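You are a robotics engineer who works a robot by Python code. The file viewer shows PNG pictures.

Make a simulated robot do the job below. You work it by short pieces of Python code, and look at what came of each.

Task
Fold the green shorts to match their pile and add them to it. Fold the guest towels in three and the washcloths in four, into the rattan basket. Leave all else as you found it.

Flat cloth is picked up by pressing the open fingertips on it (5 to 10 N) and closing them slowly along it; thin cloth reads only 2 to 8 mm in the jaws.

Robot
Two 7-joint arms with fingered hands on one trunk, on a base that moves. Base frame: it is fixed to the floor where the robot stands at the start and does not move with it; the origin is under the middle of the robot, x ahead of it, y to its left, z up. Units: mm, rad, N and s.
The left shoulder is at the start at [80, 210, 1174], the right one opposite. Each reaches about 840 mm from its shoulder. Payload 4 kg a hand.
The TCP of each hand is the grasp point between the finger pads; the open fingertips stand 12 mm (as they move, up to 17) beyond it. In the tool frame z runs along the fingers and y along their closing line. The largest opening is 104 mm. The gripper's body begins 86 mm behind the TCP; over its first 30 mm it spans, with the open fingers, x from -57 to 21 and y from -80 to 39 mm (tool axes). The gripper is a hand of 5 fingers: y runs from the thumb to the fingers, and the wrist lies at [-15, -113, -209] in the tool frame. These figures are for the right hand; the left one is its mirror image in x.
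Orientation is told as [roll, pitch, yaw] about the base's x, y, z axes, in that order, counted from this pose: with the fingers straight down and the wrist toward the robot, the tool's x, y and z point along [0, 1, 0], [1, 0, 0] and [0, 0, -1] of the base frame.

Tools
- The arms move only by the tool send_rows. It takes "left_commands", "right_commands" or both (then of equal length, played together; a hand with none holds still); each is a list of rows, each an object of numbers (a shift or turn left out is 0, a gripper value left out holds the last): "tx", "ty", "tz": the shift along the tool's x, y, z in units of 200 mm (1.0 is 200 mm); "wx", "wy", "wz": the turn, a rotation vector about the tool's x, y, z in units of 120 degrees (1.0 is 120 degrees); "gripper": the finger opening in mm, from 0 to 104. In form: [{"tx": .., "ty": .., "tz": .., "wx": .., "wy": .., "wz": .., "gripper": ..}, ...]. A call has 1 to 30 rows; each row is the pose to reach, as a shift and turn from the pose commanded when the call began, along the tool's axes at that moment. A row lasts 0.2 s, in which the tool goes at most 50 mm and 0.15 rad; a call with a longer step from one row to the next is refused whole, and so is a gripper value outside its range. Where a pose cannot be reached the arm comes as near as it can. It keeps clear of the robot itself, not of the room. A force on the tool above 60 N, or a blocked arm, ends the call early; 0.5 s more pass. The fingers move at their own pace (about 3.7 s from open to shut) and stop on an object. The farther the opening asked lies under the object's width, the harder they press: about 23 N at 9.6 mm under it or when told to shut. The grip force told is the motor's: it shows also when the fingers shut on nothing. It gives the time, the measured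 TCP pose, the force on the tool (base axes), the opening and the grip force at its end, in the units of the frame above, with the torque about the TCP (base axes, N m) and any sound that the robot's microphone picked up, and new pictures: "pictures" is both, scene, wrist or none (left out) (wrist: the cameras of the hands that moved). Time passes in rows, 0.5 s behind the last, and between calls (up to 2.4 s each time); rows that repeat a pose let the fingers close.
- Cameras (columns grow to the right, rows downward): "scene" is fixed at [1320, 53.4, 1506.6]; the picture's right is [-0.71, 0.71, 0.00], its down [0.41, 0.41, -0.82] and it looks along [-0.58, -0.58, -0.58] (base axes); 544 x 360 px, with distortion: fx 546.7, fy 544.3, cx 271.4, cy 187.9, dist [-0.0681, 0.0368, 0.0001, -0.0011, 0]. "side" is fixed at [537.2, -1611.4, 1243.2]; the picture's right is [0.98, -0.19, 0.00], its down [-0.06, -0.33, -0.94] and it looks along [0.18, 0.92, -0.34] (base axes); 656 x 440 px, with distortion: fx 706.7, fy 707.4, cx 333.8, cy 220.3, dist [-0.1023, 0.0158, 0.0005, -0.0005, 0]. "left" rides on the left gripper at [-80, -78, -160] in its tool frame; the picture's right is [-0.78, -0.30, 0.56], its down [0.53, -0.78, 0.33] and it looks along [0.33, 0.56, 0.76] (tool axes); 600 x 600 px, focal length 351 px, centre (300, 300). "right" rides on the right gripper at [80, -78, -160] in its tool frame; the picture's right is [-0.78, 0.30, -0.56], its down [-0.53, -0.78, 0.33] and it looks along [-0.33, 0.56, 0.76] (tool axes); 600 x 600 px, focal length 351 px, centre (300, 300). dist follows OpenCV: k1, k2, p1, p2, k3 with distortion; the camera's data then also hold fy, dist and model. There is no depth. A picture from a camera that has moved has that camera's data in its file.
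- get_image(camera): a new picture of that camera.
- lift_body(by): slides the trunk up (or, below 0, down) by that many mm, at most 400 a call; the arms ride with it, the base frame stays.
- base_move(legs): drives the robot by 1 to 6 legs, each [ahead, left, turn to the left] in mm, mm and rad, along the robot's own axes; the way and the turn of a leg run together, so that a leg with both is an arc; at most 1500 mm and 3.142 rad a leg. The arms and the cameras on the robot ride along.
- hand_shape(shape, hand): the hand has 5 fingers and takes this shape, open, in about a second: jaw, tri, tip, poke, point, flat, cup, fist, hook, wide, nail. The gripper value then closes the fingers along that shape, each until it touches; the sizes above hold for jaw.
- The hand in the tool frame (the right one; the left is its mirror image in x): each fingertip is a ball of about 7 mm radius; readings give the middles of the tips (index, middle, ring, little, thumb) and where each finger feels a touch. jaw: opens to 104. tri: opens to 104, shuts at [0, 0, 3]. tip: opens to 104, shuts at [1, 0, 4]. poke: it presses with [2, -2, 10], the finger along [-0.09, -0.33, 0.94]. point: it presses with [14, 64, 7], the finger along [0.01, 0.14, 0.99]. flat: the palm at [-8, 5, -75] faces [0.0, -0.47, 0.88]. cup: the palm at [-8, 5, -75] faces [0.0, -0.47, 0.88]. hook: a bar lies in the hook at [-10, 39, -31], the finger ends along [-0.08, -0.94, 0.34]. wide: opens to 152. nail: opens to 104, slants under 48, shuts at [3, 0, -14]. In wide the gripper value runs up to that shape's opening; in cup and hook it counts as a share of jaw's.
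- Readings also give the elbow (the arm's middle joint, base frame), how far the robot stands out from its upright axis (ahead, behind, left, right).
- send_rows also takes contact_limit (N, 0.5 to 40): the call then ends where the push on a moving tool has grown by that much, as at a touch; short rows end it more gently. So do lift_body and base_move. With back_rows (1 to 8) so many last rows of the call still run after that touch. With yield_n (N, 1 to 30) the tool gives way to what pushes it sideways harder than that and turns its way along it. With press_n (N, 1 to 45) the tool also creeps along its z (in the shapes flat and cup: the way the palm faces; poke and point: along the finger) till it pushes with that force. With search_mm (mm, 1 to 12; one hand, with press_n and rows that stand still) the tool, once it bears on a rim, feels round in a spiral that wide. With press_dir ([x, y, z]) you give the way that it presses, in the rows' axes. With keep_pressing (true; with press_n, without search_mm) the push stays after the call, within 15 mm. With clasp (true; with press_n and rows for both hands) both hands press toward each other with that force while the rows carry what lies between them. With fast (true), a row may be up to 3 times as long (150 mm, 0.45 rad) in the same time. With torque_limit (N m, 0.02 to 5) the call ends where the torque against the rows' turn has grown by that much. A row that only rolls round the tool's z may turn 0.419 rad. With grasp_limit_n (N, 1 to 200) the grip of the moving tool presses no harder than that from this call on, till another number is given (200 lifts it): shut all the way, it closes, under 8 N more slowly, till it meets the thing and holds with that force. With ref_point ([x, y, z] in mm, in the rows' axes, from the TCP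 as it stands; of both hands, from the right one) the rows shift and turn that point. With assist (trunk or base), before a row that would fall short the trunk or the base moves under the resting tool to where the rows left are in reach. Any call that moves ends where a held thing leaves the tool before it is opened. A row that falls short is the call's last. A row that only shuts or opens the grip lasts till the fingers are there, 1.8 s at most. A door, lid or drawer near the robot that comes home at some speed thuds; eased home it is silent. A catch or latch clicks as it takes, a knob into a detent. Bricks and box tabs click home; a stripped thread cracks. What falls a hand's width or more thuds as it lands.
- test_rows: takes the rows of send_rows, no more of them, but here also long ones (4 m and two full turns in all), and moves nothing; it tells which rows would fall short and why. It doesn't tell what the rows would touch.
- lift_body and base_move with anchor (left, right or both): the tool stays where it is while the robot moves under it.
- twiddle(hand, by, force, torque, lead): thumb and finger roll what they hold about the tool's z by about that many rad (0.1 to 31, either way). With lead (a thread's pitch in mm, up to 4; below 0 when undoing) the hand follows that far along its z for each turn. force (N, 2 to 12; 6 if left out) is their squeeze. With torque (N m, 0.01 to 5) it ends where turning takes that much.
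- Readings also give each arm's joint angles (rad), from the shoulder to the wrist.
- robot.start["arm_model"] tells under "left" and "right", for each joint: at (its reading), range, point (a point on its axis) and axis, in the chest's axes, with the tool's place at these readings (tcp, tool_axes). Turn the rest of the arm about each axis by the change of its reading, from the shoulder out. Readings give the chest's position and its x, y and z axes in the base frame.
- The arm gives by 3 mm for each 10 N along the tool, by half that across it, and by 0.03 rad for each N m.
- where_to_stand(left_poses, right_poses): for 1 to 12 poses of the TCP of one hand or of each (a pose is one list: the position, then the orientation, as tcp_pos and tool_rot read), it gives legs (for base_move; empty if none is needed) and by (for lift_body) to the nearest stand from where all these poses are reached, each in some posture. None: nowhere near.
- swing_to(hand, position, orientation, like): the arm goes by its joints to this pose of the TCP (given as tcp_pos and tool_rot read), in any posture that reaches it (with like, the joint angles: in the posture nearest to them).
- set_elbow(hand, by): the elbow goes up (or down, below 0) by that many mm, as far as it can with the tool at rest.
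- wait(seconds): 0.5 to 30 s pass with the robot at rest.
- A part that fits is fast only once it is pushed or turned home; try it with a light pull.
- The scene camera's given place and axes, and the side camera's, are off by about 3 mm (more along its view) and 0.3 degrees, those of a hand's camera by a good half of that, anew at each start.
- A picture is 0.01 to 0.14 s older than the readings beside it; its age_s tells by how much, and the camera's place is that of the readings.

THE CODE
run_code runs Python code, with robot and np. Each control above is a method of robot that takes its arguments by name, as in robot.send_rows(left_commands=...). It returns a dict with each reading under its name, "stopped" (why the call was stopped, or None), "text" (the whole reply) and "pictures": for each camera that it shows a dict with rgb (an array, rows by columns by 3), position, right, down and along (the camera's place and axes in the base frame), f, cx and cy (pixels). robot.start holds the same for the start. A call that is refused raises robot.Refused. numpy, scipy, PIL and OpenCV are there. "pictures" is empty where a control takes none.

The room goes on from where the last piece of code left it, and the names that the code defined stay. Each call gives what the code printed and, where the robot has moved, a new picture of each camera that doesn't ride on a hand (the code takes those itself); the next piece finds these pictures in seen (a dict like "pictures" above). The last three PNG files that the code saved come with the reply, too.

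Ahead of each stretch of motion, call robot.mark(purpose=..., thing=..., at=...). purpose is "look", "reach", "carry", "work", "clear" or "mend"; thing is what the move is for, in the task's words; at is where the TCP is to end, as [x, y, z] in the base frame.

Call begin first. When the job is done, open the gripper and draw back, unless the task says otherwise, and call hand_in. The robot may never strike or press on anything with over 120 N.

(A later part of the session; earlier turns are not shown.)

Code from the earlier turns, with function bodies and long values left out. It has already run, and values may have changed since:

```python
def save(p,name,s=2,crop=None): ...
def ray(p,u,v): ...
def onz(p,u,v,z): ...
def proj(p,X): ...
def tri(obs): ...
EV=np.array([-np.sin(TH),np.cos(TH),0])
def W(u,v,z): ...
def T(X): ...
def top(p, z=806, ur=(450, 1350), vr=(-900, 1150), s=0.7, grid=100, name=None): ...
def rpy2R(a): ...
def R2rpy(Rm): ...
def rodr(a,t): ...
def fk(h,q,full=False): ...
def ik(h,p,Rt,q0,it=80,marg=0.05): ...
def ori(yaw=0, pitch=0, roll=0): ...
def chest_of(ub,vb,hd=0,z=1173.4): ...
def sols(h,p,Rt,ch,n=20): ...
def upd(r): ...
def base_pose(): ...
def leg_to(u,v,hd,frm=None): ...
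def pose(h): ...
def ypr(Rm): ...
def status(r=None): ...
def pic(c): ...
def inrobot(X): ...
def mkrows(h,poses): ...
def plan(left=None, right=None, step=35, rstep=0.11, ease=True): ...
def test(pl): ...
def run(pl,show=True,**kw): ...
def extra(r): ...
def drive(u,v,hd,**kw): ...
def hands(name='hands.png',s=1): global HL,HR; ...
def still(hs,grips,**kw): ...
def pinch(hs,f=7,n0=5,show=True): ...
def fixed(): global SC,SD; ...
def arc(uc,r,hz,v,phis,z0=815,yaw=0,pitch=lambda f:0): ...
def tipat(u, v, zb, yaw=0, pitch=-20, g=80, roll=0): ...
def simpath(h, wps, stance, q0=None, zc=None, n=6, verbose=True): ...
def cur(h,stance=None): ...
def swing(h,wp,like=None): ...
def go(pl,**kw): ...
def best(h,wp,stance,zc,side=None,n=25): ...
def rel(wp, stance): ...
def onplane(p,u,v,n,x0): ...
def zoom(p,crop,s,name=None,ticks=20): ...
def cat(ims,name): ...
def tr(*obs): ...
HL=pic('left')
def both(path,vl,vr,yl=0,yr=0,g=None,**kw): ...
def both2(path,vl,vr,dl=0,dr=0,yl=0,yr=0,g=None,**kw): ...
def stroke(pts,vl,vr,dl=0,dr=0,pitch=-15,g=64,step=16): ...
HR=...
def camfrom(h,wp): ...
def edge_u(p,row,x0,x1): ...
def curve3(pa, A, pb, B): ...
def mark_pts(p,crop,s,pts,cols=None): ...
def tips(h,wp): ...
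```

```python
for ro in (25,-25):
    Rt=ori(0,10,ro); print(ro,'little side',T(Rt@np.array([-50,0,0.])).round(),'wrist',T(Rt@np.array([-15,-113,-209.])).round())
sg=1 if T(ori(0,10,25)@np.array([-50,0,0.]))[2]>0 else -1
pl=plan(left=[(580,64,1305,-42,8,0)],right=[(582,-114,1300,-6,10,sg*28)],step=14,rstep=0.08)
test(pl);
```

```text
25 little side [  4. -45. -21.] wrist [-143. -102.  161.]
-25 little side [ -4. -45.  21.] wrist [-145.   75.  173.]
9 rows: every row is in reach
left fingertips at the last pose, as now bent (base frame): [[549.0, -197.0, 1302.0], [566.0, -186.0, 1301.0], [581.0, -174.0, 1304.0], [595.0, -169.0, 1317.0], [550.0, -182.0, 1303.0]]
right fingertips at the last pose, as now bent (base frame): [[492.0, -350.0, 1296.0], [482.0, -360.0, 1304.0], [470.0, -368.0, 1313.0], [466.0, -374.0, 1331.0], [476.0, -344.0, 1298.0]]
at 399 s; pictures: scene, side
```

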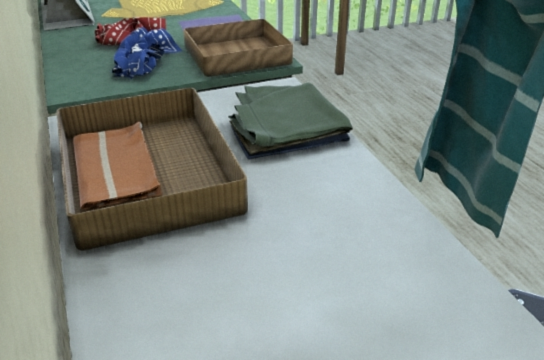

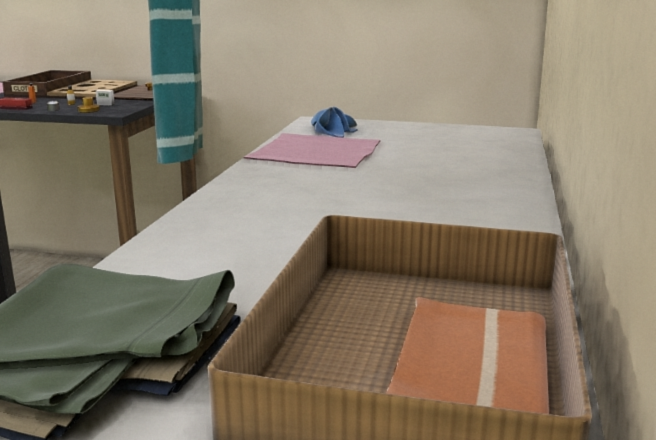

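```python
robot.mark(purpose='work',thing='teal guest towel',at=[float(x) for x in W(1085,-25,819)])
r=go(pl)
hands('h.png',1.3); fixed()
cat([zoom(SC,(380,0,544,280),3.2),zoom(SD,(130,0,240,220),4)],'z.png')
```

```text
t 401.8 base [126.8 -26.1   0.2] chest z 1455.3
l [ 579.8   65.7 1304.2] ypr [-41.9   8.    0.2] F [-2.1  1.5  1.2] w 1.2 g 22.8 elb [ 385.  304. 1245.] q [ 0.52  0.84 -0.69  2.05  0.89 -1.75  0.06]
r [ 582.  -113.1 1300.1] ypr [ -5.8  10.3 -28.1] F [-1.5 -1.3 -0.8] w 6.6 g 22.7 elb [ 494. -307. 1511.] q [ 0.18  1.75 -1.65  1.88  0.96 -2.03  1.52]
  | left joints allow a turn about the tool's z of: [3.316, -1.047]
  | right joints allow a turn about the tool's z of: [0.349, -3.142]
at 403 s; pictures: scene, side, h.png, z.png
```

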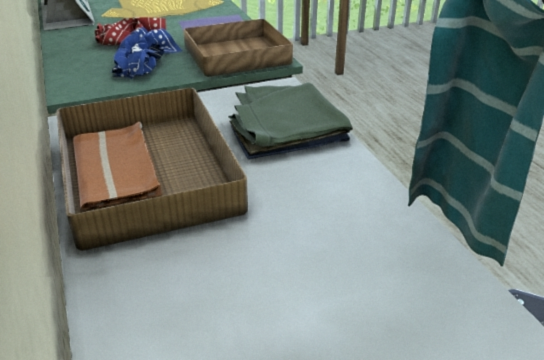

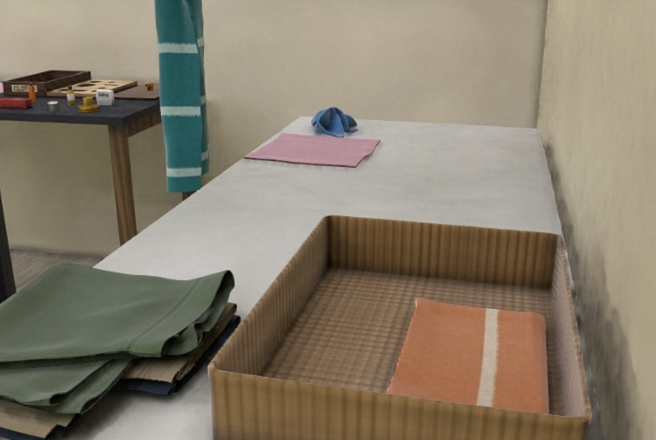

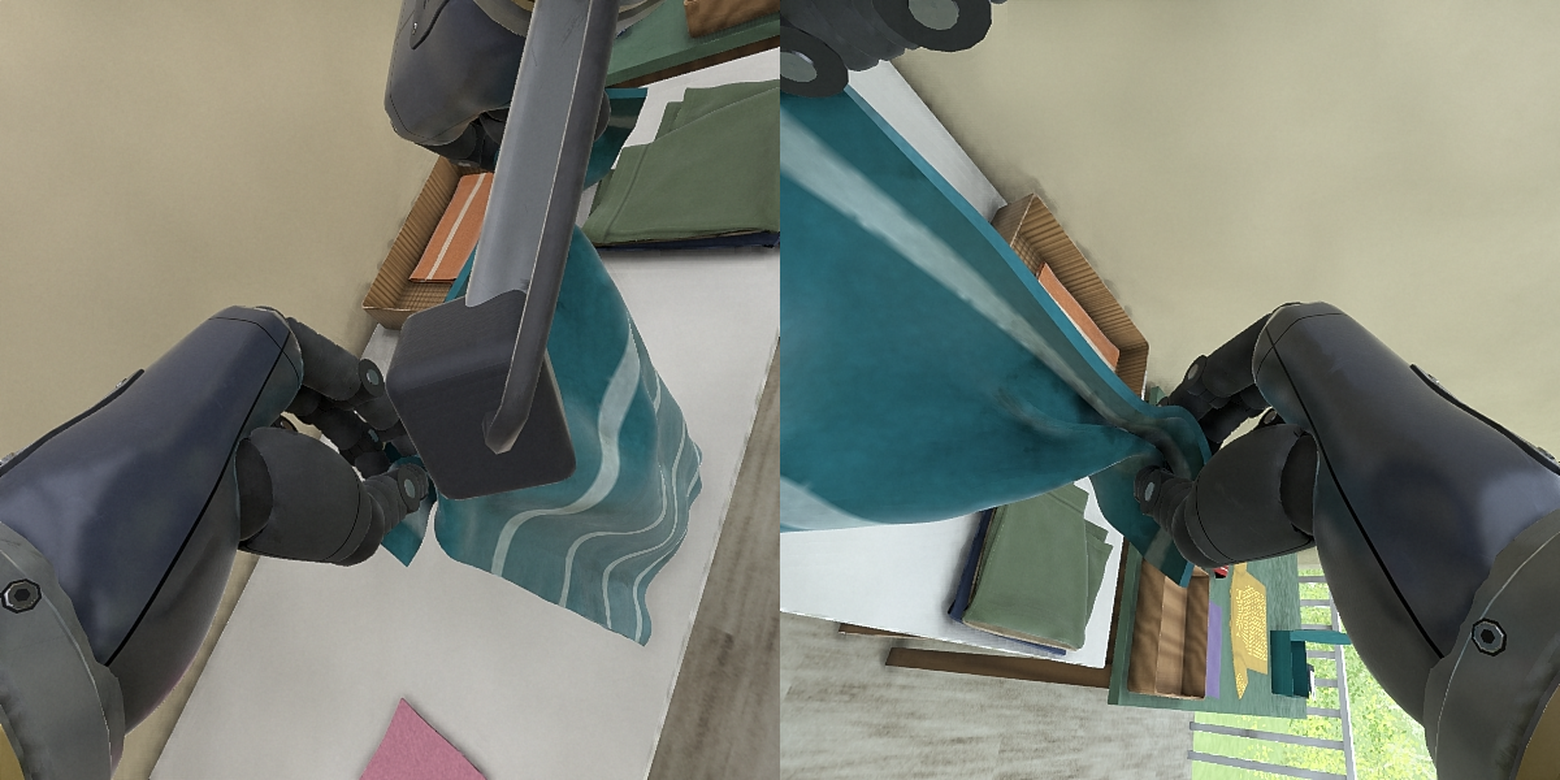

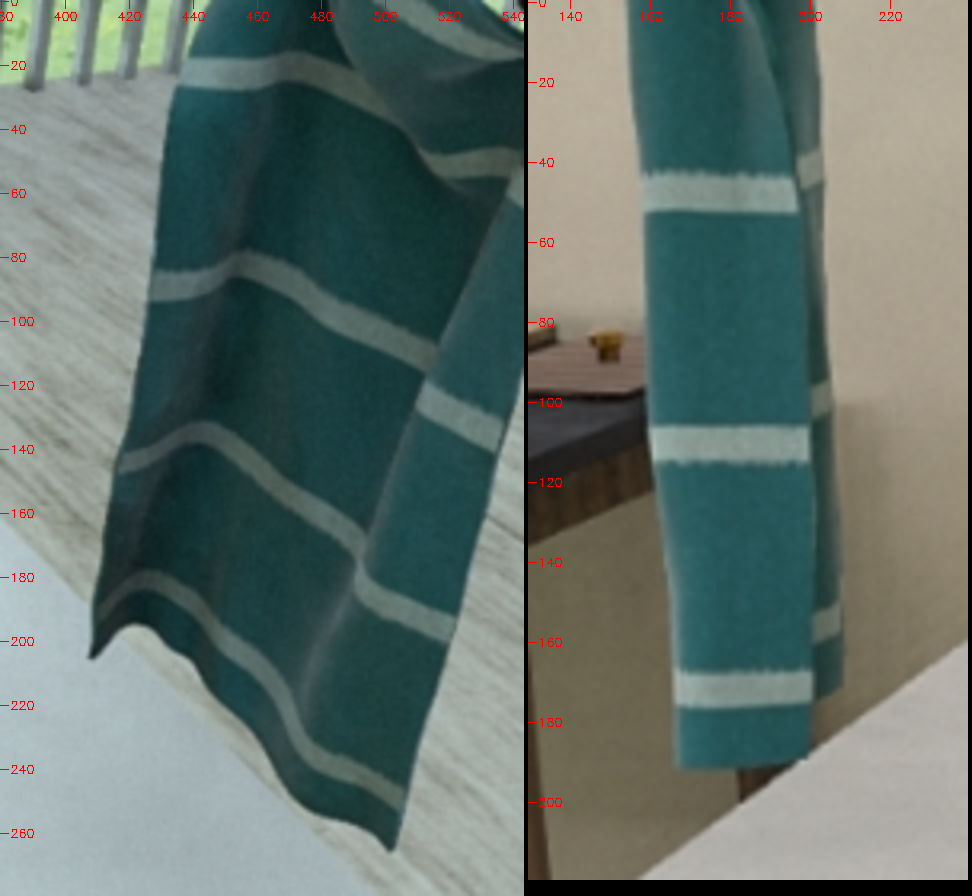

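```python
print('R',tr((SC,408,205),(SD,199,189)),'L',tr((SC,502,265),(HL,496,497)))
print('valley',tr((SC,421,194),(SD,168,190)))
print([T(onz(SC,*p,862)).round() for p in [(408,205),(421,194),(440,207),(460,230),(475,249),(502,265)]])
```

```text
R ([632.0, -101.0, 865.0], [0.7, 0.7]) L ([564.0, 101.0, 858.0], [2.6, 2.6])
valley ([584.0, -126.0, 866.0], [3.4, 3.4])
[array([ 630., -104.,  862.]), array([ 585., -127.,  862.]), array([574., -77., 862.]), array([580.,  -4., 862.]), array([587.,  50., 862.]), array([569., 101., 862.])]
at 403 s; pictures: none, as the robot has not moved
```

```python
r=upd(robot.lift_body(by=-74)); status(r)
drive(152,75,0)
fixed()
cat([zoom(SC,(360,60,544,360),3),zoom(SD,(130,40,280,260),4)],'z.png')
```

```text
t 404.2 base [126.8 -26.1   0.2] chest z 1381.4
l [ 580.    65.8 1231.2] ypr [-41.9   8.    0.2] F [-1.5  1.7 -1.1] w 1.2 g 23.1 elb [ 385.  304. 1171.] q [ 0.52  0.85 -0.68  2.05  0.89 -1.75  0.06]
r [ 582.3 -113.1 1226.8] ypr [ -5.9  10.3 -28.1] F [-0.9 -1.5 -0.6] w 6.6 g 23.6 elb [ 494. -307. 1440.] q [ 0.18  1.76 -1.66  1.88  0.96 -2.02  1.53]
t 406.1 base [ 1.55e+02  7.63e+01 -1.00e-01] chest z 1381.4
l [ 605.9  168.1 1230.4] ypr [-42.1   8.    0. ] F [-0.2  1.1 -0.9] w 1.2 g 23.4 elb [ 412.  404. 1171.] q [ 0.52  0.85 -0.68  2.05  0.89 -1.75  0.06]
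r [ 607.5  -10.8 1226.1] ypr [ -6.   10.2 -28.2] F [-0.6 -1.9 -1.5] w 6.6 g 22.9 elb [ 518. -207. 1440.] q [ 0.18  1.76 -1.66  1.87  0.96 -2.02  1.53]
at 406 s; pictures: scene, side, z.png
```

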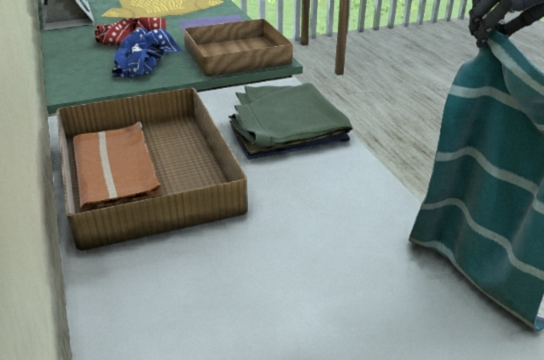

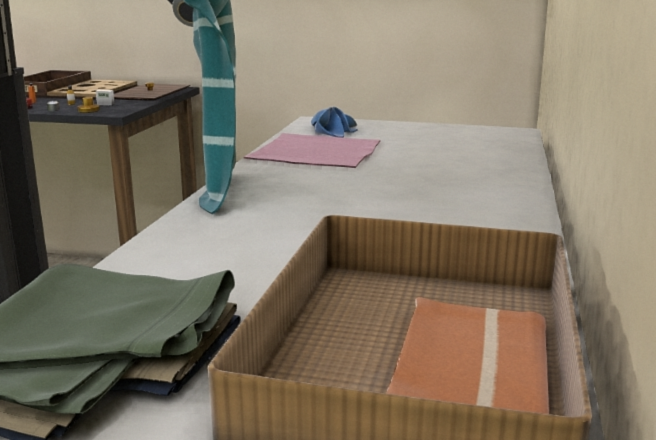

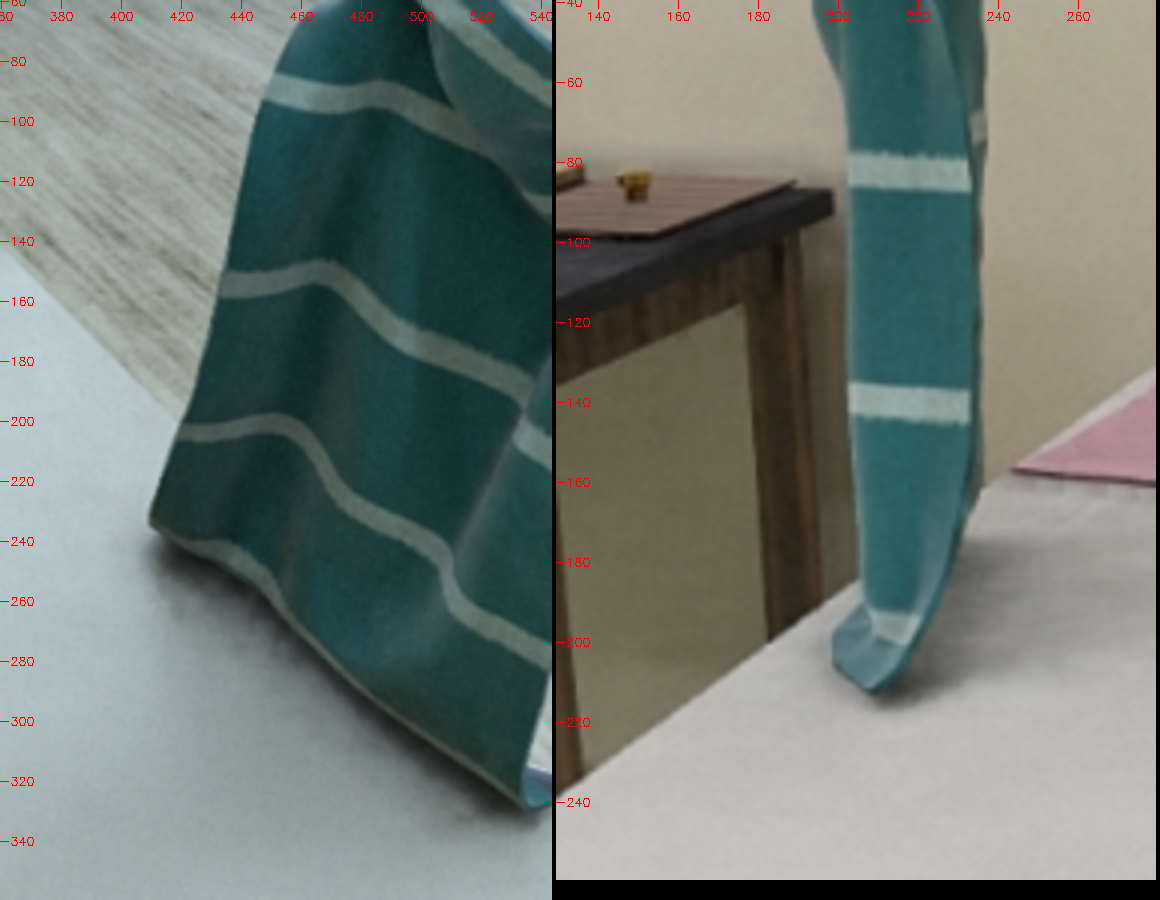

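```python
pl=plan(left=[(680,168,1200,-43,8,0),(760,168,1150,-45,7,0),(848,168,1082,-47,6,0)],
        right=[(682,-10,1198,-5,10,-27),(763,-10,1149,-2,10,-24),(852,-10,1082,2,9,-20)],step=26)
r=go(pl)
if r is not None:
    drive(450,76,0,anchor='both')
fixed()
cat([zoom(SC,(250,60,544,360),2.6),zoom(SD,(150,20,420,260),3.2)],'z.png')
```

```text
t 412.4 base [ 1.55e+02  7.59e+01 -1.00e-01] chest z 1381.0
l [ 848.3  165.9 1082.1] ypr [-46.8   6.    0. ] F [-1.2  1.3 -0.7] w 1.2 g 23.2 elb [ 478.  351. 1221.] q [ 0.22  1.06 -0.65  0.78  1.   -1.09 -0.67]
r [ 851.5  -11.2 1081.3] ypr [  2.    9.3 -20. ] F [-2.2 -0.8  0.8] w 6.2 g 23.4 elb [ 528. -185. 1362.] q [ 0.1   1.49 -1.91  0.96  0.76 -1.07  1.13]
  | left joints allow a turn about the tool's z of: [0.524, -2.094]
  | right joints allow a turn about the tool's z of: [0.873, -1.396]
t 419.0 base [4.41e+02 7.79e+01 3.00e-01] chest z 1381.7
l [ 844.9  168.3 1082.7] ypr [-46.5   6.    0. ] F [-1.6  1.6  0.1] w 1.2 g 23.1 elb [ 537.  321. 1083.] q [ 0.76  0.16 -0.86  2.12  0.56 -1.57 -0.49]
r [ 849.4   -9.  1081.8] ypr [  2.4   8.8 -19.9] F [-1.1 -1.2 -1. ] w 6.2 g 22.8 elb [ 813. -219. 1363.] q [ 0.24  1.48 -2.03  2.06  0.59 -1.79  1.82]
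at 419 s; pictures: scene, side, z.png
```

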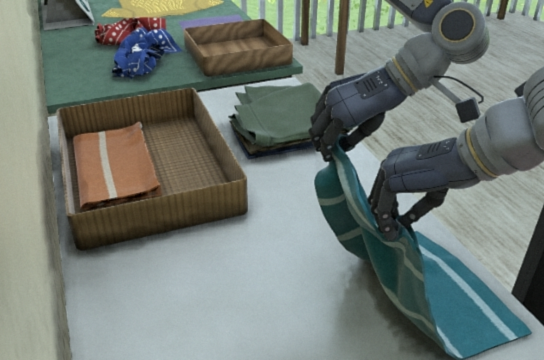

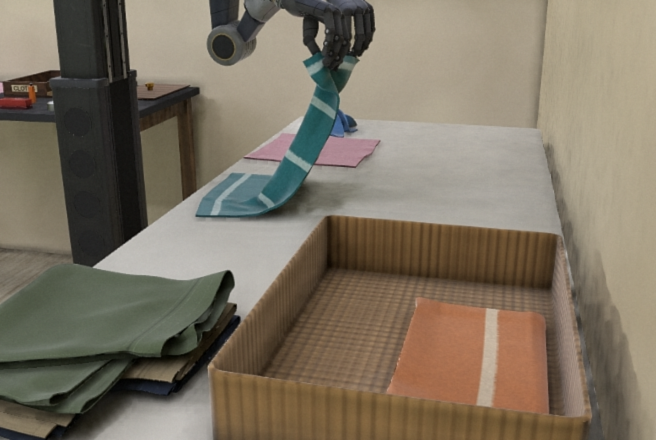

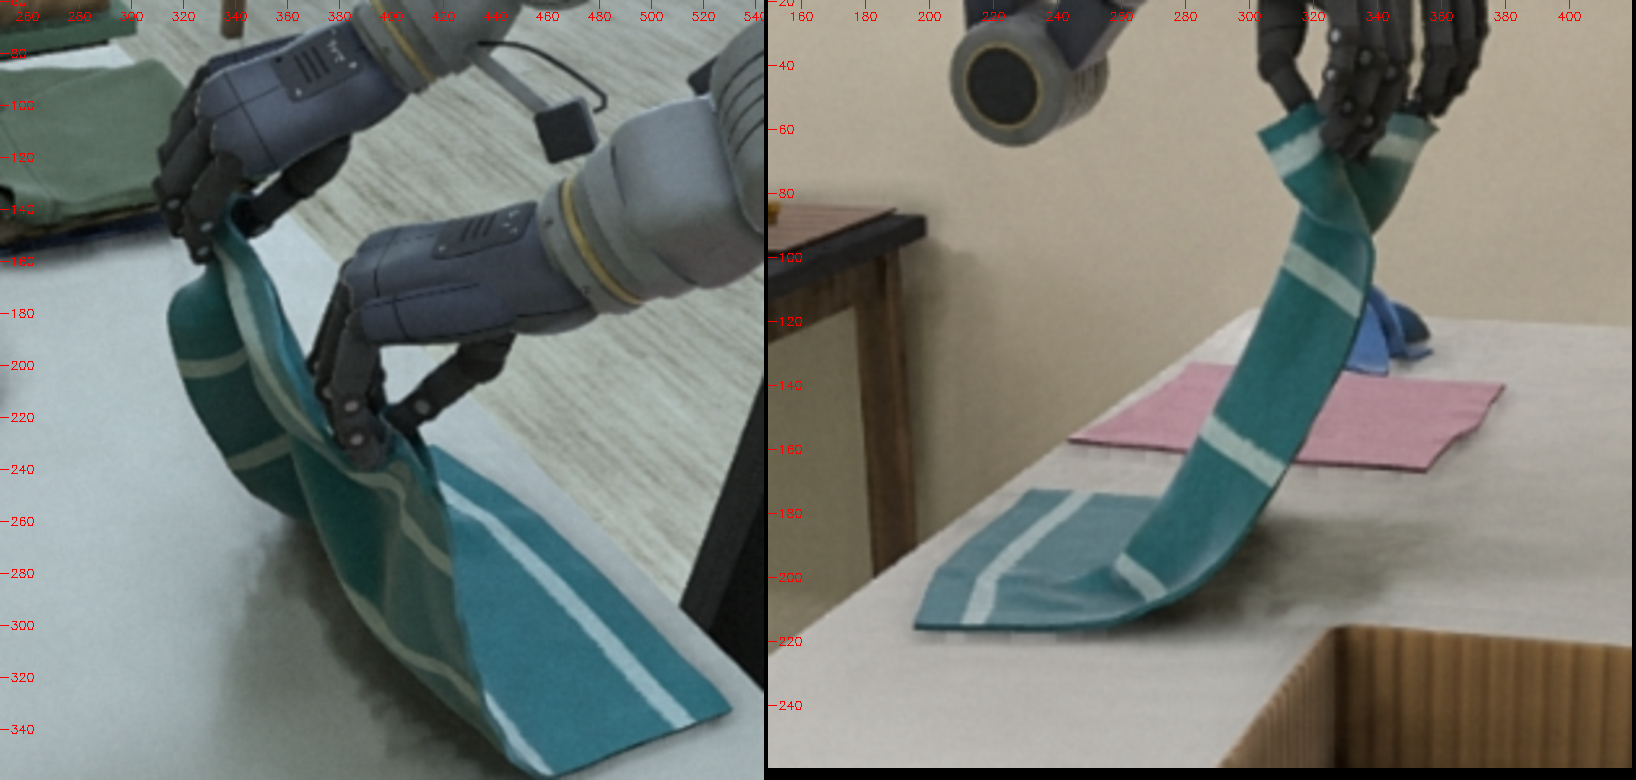

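```python
print(T(onz(SD,196,216,806)).round(),T(onz(SC,531,333,806)).round(),T(onz(SC,417,231,806)).round())
pl=plan(left=[(925,169,1005,-48,5,0),(1002,171,905,-50,4,0),(1036,172,858,-50,4,0)],
        right=[(930,-10,1005,6,8,-16),(1010,-8,908,12,6,-10),(1044,-7,862,16,5,-6)],step=22)
r=go(pl)
fixed(); hands('h.png',1.3)
cat([zoom(SC,(180,120,544,360),2.3),zoom(SD,(180,100,480,260),2.8)],'z.png')
```

```text
[613. -83. 806.] [578. 207. 806.] [612. -84. 806.]
t 423.1 base [4.41e+02 7.79e+01 3.00e-01] chest z 1381.3
l [1035.8  171.9  857.6] ypr [-50.2   3.9  -0. ] F [-0.2 -0.1  0.1] w 1.2 g 22.6 elb [ 679.  349. 1132.] q [ 0.29  0.64 -0.76  0.74  1.06 -0.77 -1.01]
r [1044.1   -7.9  862.4] ypr [15.8  4.8 -6.1] F [-1.6  1.1  0.2] w 6.2 g 23.3 elb [ 787. -222. 1263.] q [ 0.27  1.13 -2.18  0.98  0.35 -0.52  1.5 ]
  | left joints allow a turn about the tool's z of: [0.524, -2.269]
  | right joints allow a turn about the tool's z of: [1.396, -1.396]
at 423 s; pictures: scene, side, h.png, z.png
```

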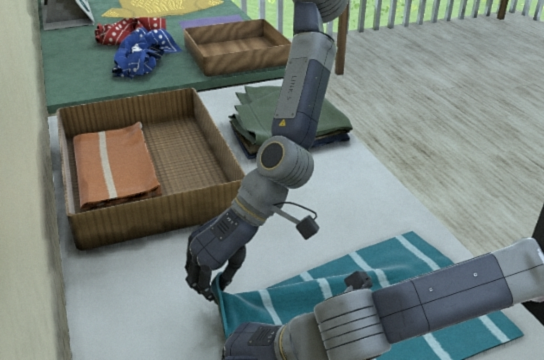

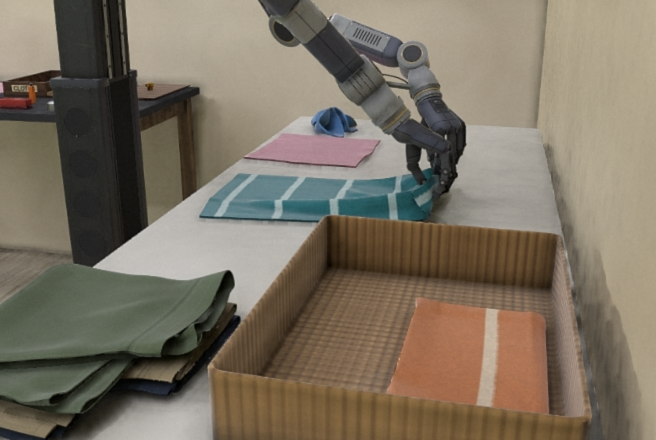

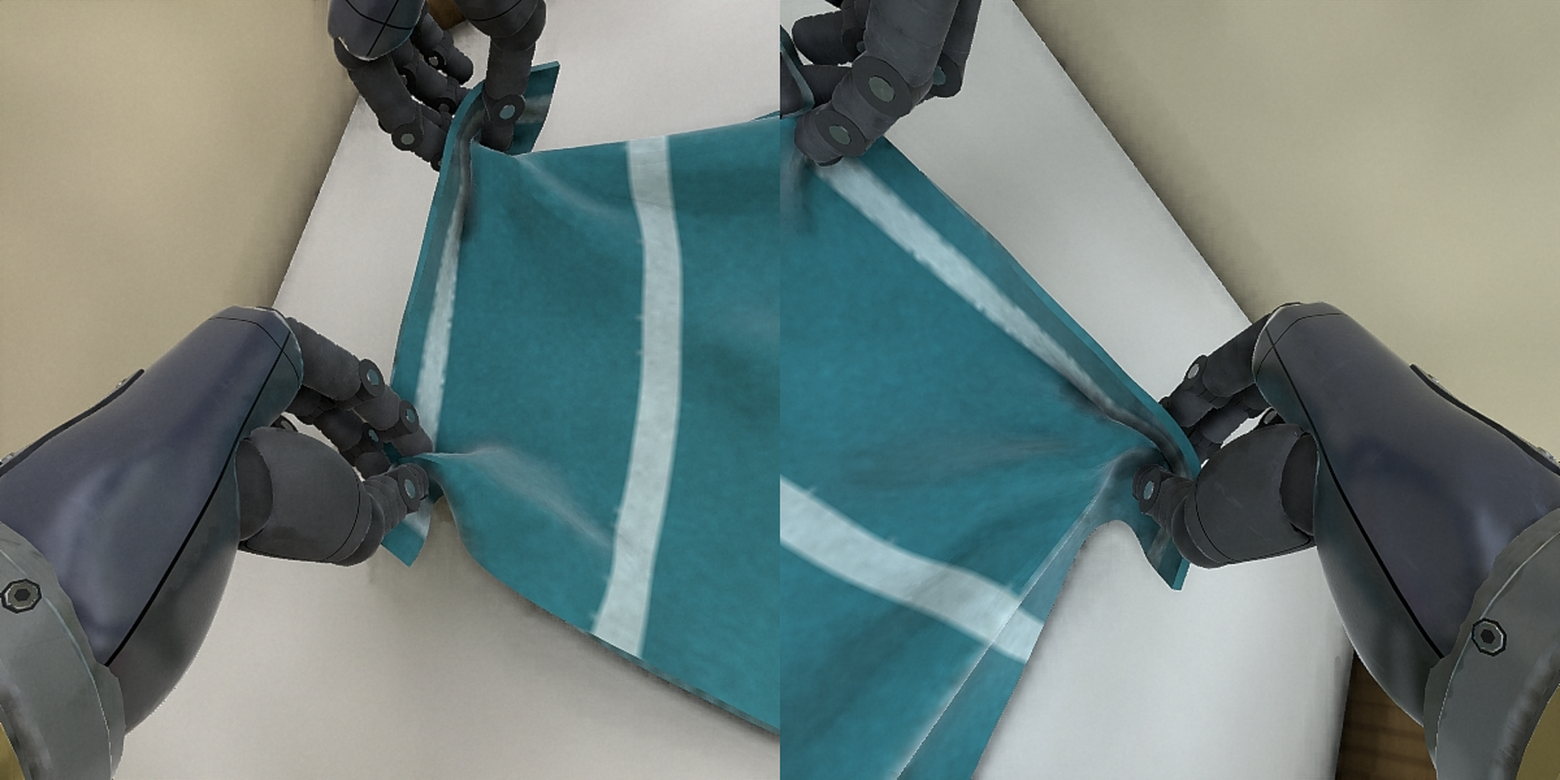

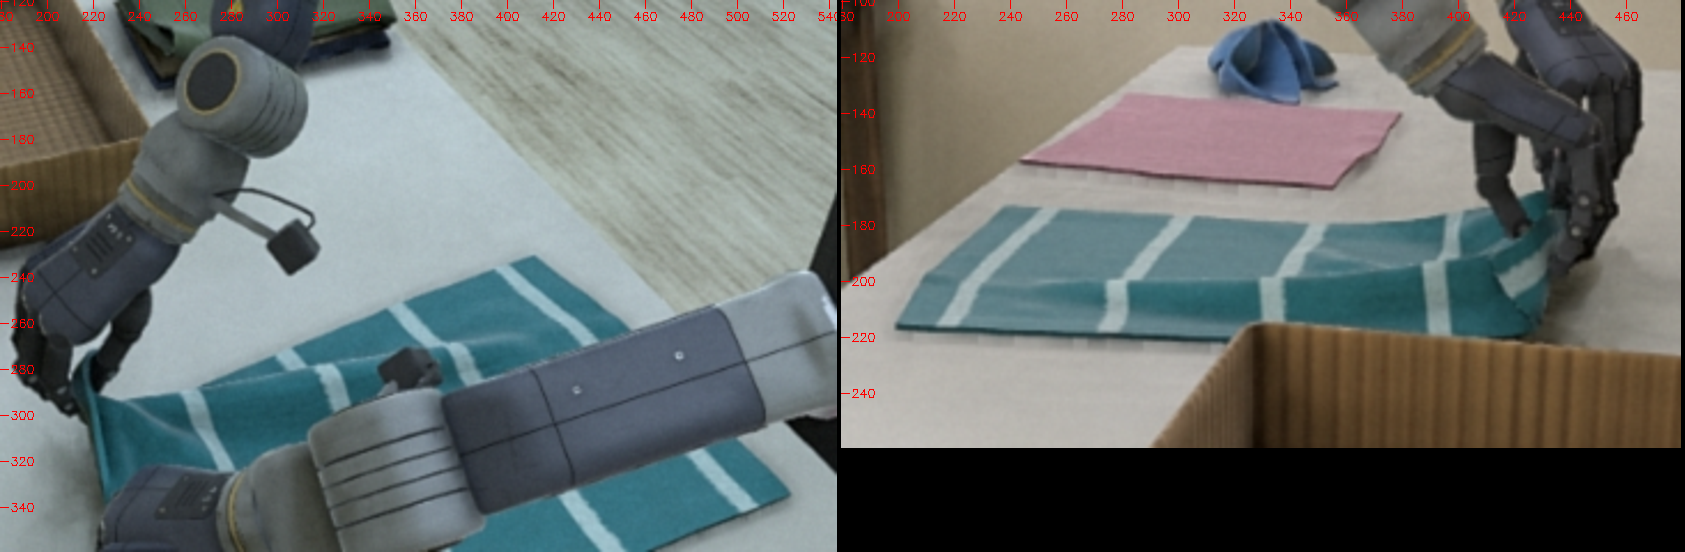

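```python
pl=plan(left=[(1043,184,836,-50,3,0),(1048,194,820,-50,2,0)],right=[(1057,5,841,19,3,-3),(1067,16,825,22,2,0)],step=12)
r=go(pl)
if r is not None:
    robot.mark(purpose='clear',thing='teal guest towel',at=[float(x) for x in W(1060,100,900)])
    pl=plan(left=[(1048,194,820,-50,2,0,12),(1048,194,820,-50,2,0,24),(1048,194,822,-50,2,0,36)],right=[(1068,16,825,22,2,0,18),(1072,17,825,22,2,0,32),(1077,18,828,22,2,0,44)],step=3,ease=False)
    rows={h+'_commands':mkrows(h,ps) for h,ps in pl.items()}
    print(len(pl['left']))
    run(pl)
    hands('h.png',1.3)
```

```text
t 424.9 base [4.41e+02 7.79e+01 3.00e-01] chest z 1381.3
l [1048.5  193.8  820.3] ypr [-49.8   2.4   0.1] F [-1.6  1.3  0. ] w 1.2 g 23.5 elb [ 705.  336. 1147.] q [ 0.19  0.73 -0.68  0.44  1.23 -0.7  -1.25]
r [1069.1   16.1  824.4] ypr [22.4  2.2  0. ] F [-1.  -0.9  0.5] w 6.2 g 23.2 elb [ 795. -164. 1253.] q [ 0.06  1.08 -2.33  0.57  1.1  -0.13  0.97]
  | left joints allow a turn about the tool's z of: [0.175, -0.349]
  | right joints allow a turn about the tool's z of: [0.0, 0.0]
4
t 426.7 base [4.41e+02 7.79e+01 3.00e-01] chest z 1381.6
l [1047.8  193.7  821.5] ypr [-49.8   1.9  -0.2] F [-1.3  1.2 -0.4] w 35.9 g 0.1 elb [ 706.  336. 1148.] q [ 0.19  0.73 -0.68  0.44  1.22 -0.71 -1.23]
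r [1076.9   18.2  827.4] ypr [21.9  2.1  0.1] F [-0.3  0.5 -0.4] w 44.1 g 0.2 elb [ 792. -163. 1247.] q [ 0.06  1.06 -2.24  0.52  1.28 -0.15  0.72]
  | left joints allow a turn about the tool's z of: [0.175, -0.349]
  | right joints allow a turn about the tool's z of: [0.0, 0.0]
at 427 s; pictures: scene, side, h.png
```

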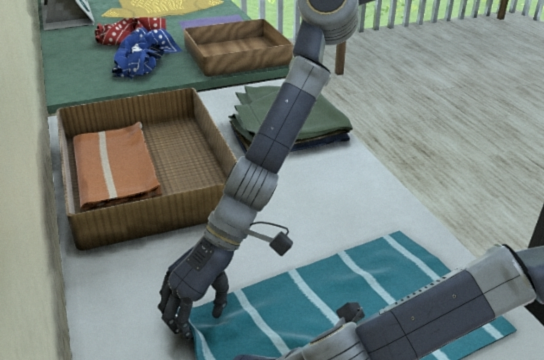

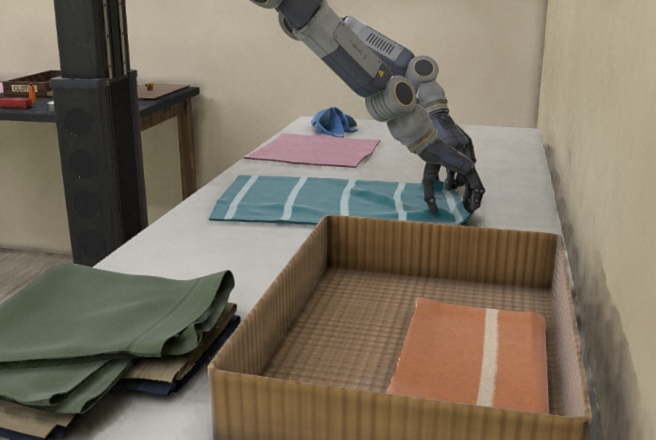

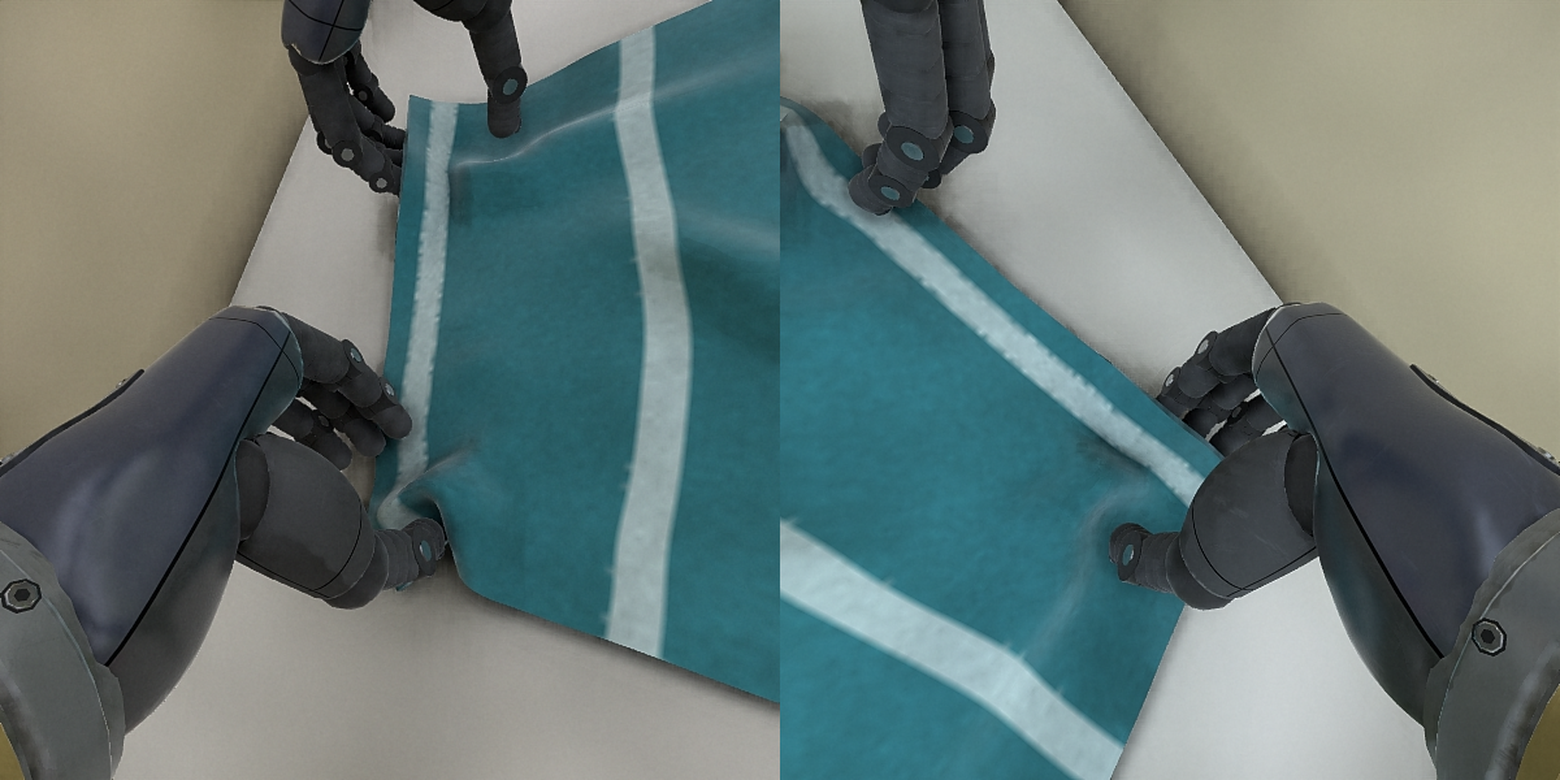

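```python
fixed()
nr=T(onz(SC,400,231,806)); nl=T(onz(SC,515,337,806)); print(nr.round(),nl.round(),T(onz(SD,209,217,806)).round(),T(onz(SD,238,174,806)).round())
robot.mark(purpose='reach',thing='teal guest towel',at=[float(x) for x in W(790,80,819)])
pl=plan(left=[(1049,195,850,-48,2,0,40),(1020,200,890,-38,2,0,40),(900,205,915,-12,2,0,40),(800,200,900,5,2,0,40)],
        right=[(1090,22,852,21,5,0,44),(1075,10,895,18,5,0,44),(930,-20,915,10,3,0,40),(822,-38,900,5,2,0,40)],step=34)
r=go(pl)
fixed(); hands('h.png',1.3)
cat([top(SC,806,(560,1200),(-160,320),1.3,50),top(SD,806,(560,1200),(-160,320),1.3,50)],'z.png')
```

```text
[644. -96. 806.] [609. 204. 806.] [639. -83. 806.] [585. 207. 806.]
t 430.6 base [4.409e+02 7.780e+01 3.000e-01] chest z 1382.0
l [799.7 201.1 900.4] ypr [4.4 1.8 0.4] F [-1.7  0.1 -1.8] w 39.4 g 0.2 elb [ 378.  204. 1132.] q [ 0.58 -0.53 -0.62  1.86 -0.39 -0.75  0.13]
r [820.  -38.2 902.1] ypr [5.1 1.9 0.2] F [-0.8  0.6 -0.3] w 40.6 g 0.0 elb [ 654. -343. 1210.] q [ 0.97  0.91 -2.38  1.84 -0.11 -1.08  1.61]
  | left joints allow a turn about the tool's z of: [4.712, 0.0]
  | right joints allow a turn about the tool's z of: [1.571, -5.934]
at 431 s; pictures: scene, side, h.png, z.png
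```

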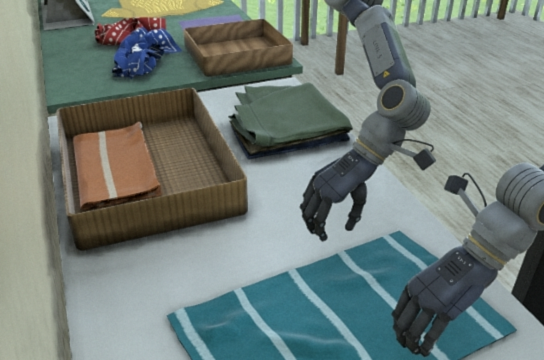

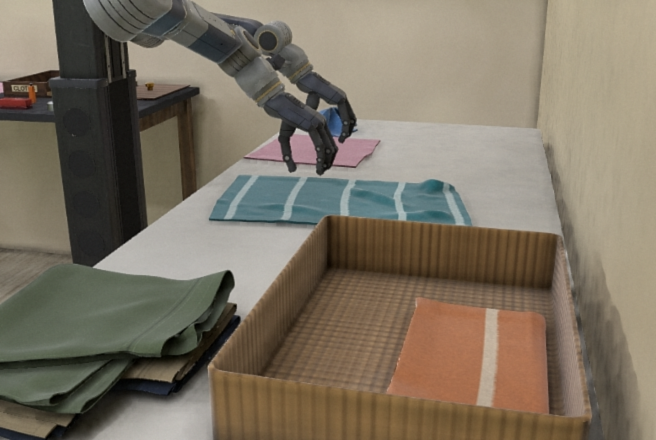

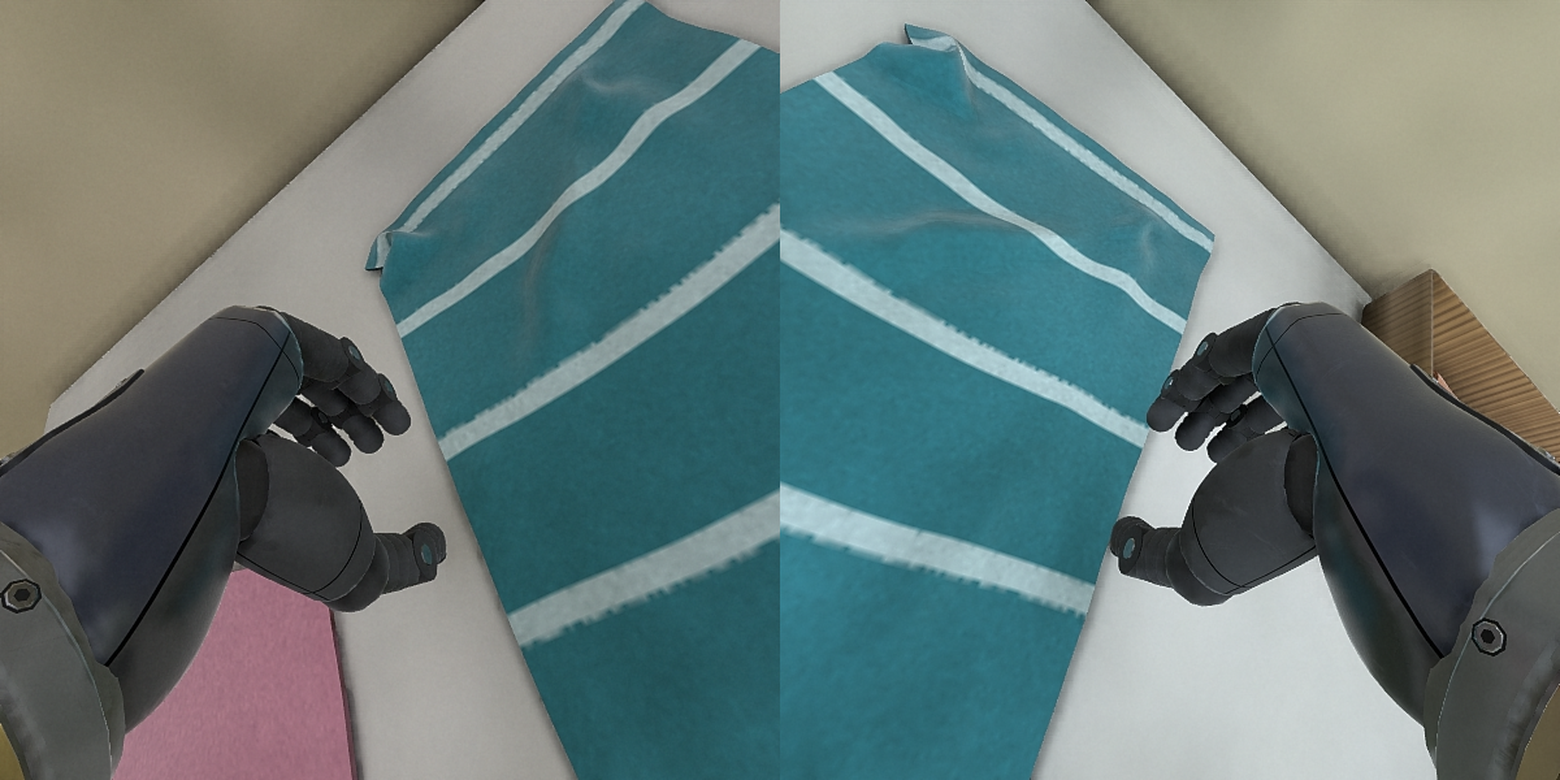

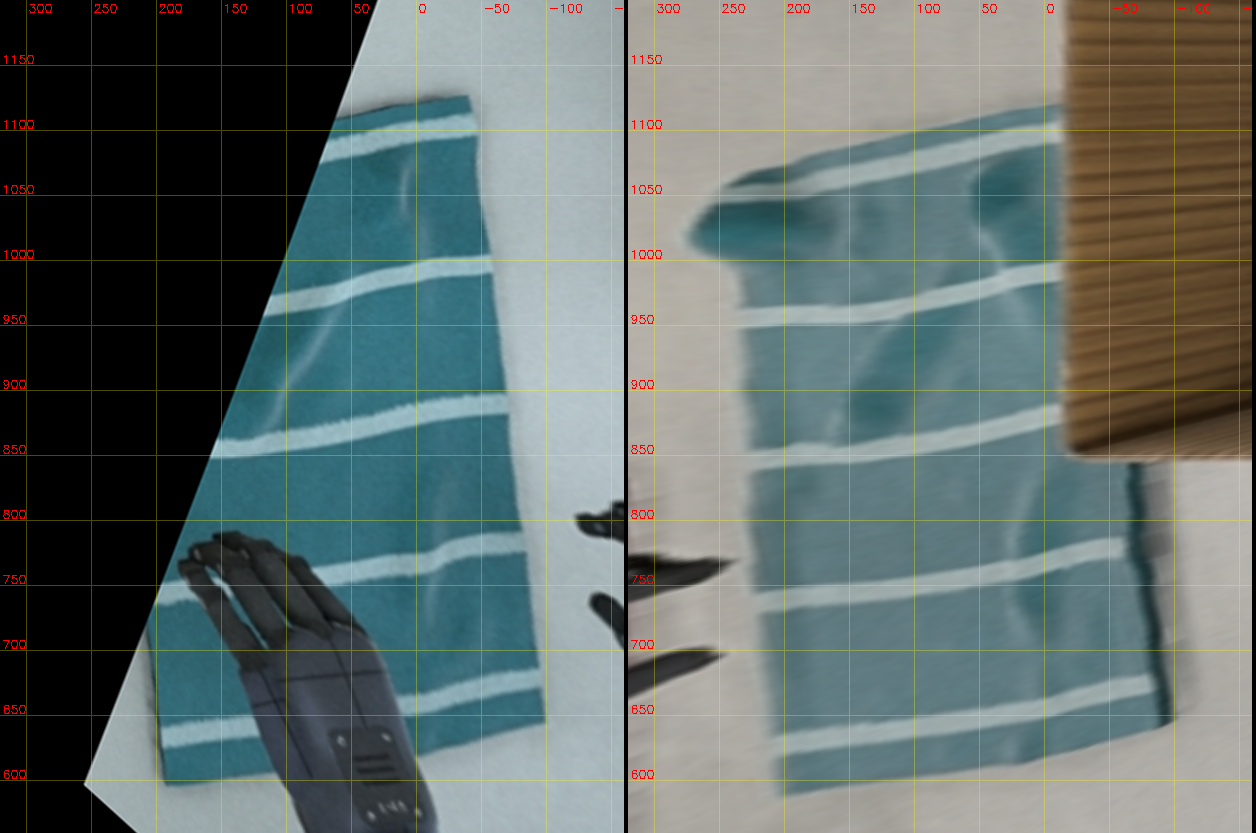

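```python
cat([top(HL,808,(660,1140),(40,300),1.9,20),top(HR,808,(660,1140),(-140,120),1.9,20)],'z.png')
for nm,p,pts in (('L',HL,[(390,473),(401,497),(337,340),(344,354),(437,590)]),('R',HR,[(241,454),(236,474),(284,328),(279,343),(195,595)])):
    print(nm,[T(onz(p,*q,808)).round().tolist() for q in pts])
print([T(onz(SC,*q,808)).round().tolist() for q in [(400,231),(515.5,329),(167,315)]])
```

```text
L [[747.0, 211.0, 808.0], [732.0, 209.0, 808.0], [853.0, 219.0, 808.0], [839.0, 217.0, 808.0], [684.0, 207.0, 808.0]]
R [[789.0, -71.0, 808.0], [777.0, -74.0, 808.0], [899.0, -58.0, 808.0], [883.0, -60.0, 808.0], [710.0, -82.0, 808.0]]
[[646.0, -94.0, 808.0], [598.0, 192.0, 808.0], [1126.0, -38.0, 808.0]]
at 431 s; pictures: z.png
```

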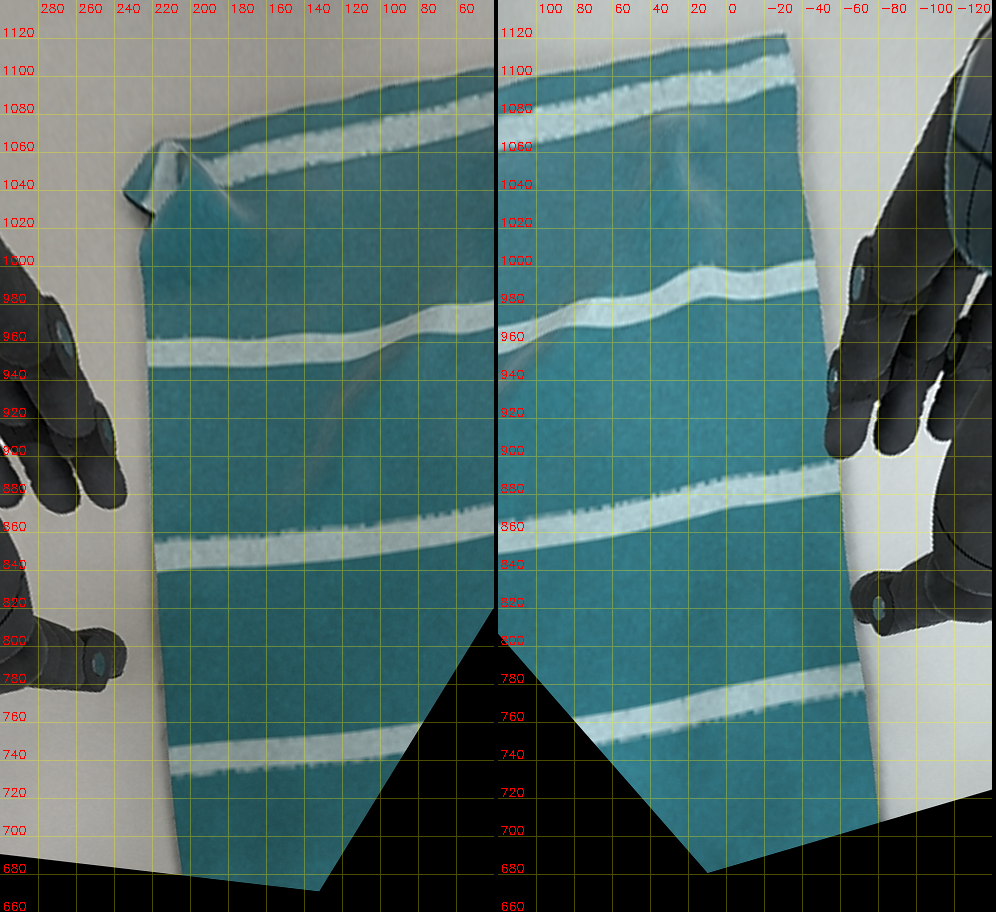

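```python
pl=plan(left=[(764,188,850,7,2,0,40),(755,185,819,7,2,0,40)],right=[(797,-42,850,9,2,0,40),(791,-43,819,9,2,0,40)],step=20)
r=go(pl)
if r is not None:
    pinch(['left','right'],f=8,n0=4)
    hands('h.png',1.3)
```

```text
t 432.7 base [4.41e+02 7.79e+01 3.00e-01] chest z 1381.1
l [755.7 184.5 818.7] ypr [ 7.   2.3 -0.1] F [-2.8  0.3  0. ] w 39.4 g 0.1 elb [ 357.  205. 1144.] q [ 0.51 -0.61 -0.53  1.61 -0.65 -0.44  0.46]
r [790.9 -43.8 818.3] ypr [ 9.   1.9 -0.2] F [-0.8 -0.8 -0.2] w 40.6 g 0.0 elb [ 636. -330. 1182.] q [ 1.01  0.79 -2.55  1.59 -0.35 -0.91  1.76]
  | left joints allow a turn about the tool's z of: [1.92, 0.0]
  | right joints allow a turn about the tool's z of: [2.269, -5.585]
pressed [([756.1, 183.6, 813.6], 8.9), ([790.8, -43.3, 815.2], 8.9)] None
t 438.7 base [4.41e+02 7.79e+01 3.00e-01] chest z 1381.2
l [757.4 184.3 812.3] ypr [ 7.4  2.8 -0.2] F [-0.5  1.6  8.4] w 8.6 g 23.4 elb [ 361.  202. 1143.] q [ 0.53 -0.6  -0.54  1.57 -0.67 -0.41  0.48]
r [790.8 -43.4 813.5] ypr [ 8.9  2.3 -0.1] F [-0.6  0.4  9.7] w 7.0 g 22.6 elb [ 634. -327. 1179.] q [ 1.02  0.78 -2.55  1.57 -0.37 -0.9   1.77]
  | left_mean force: [0.36, 1.32, 7.57]
  | right_mean force: [0.03, 0.02, 7.75]
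  | left joints allow a turn about the tool's z of: [2.094, 0.0]
  | right joints allow a turn about the tool's z of: [2.269, -5.585]
at 439 s; pictures: scene, side, h.png
```

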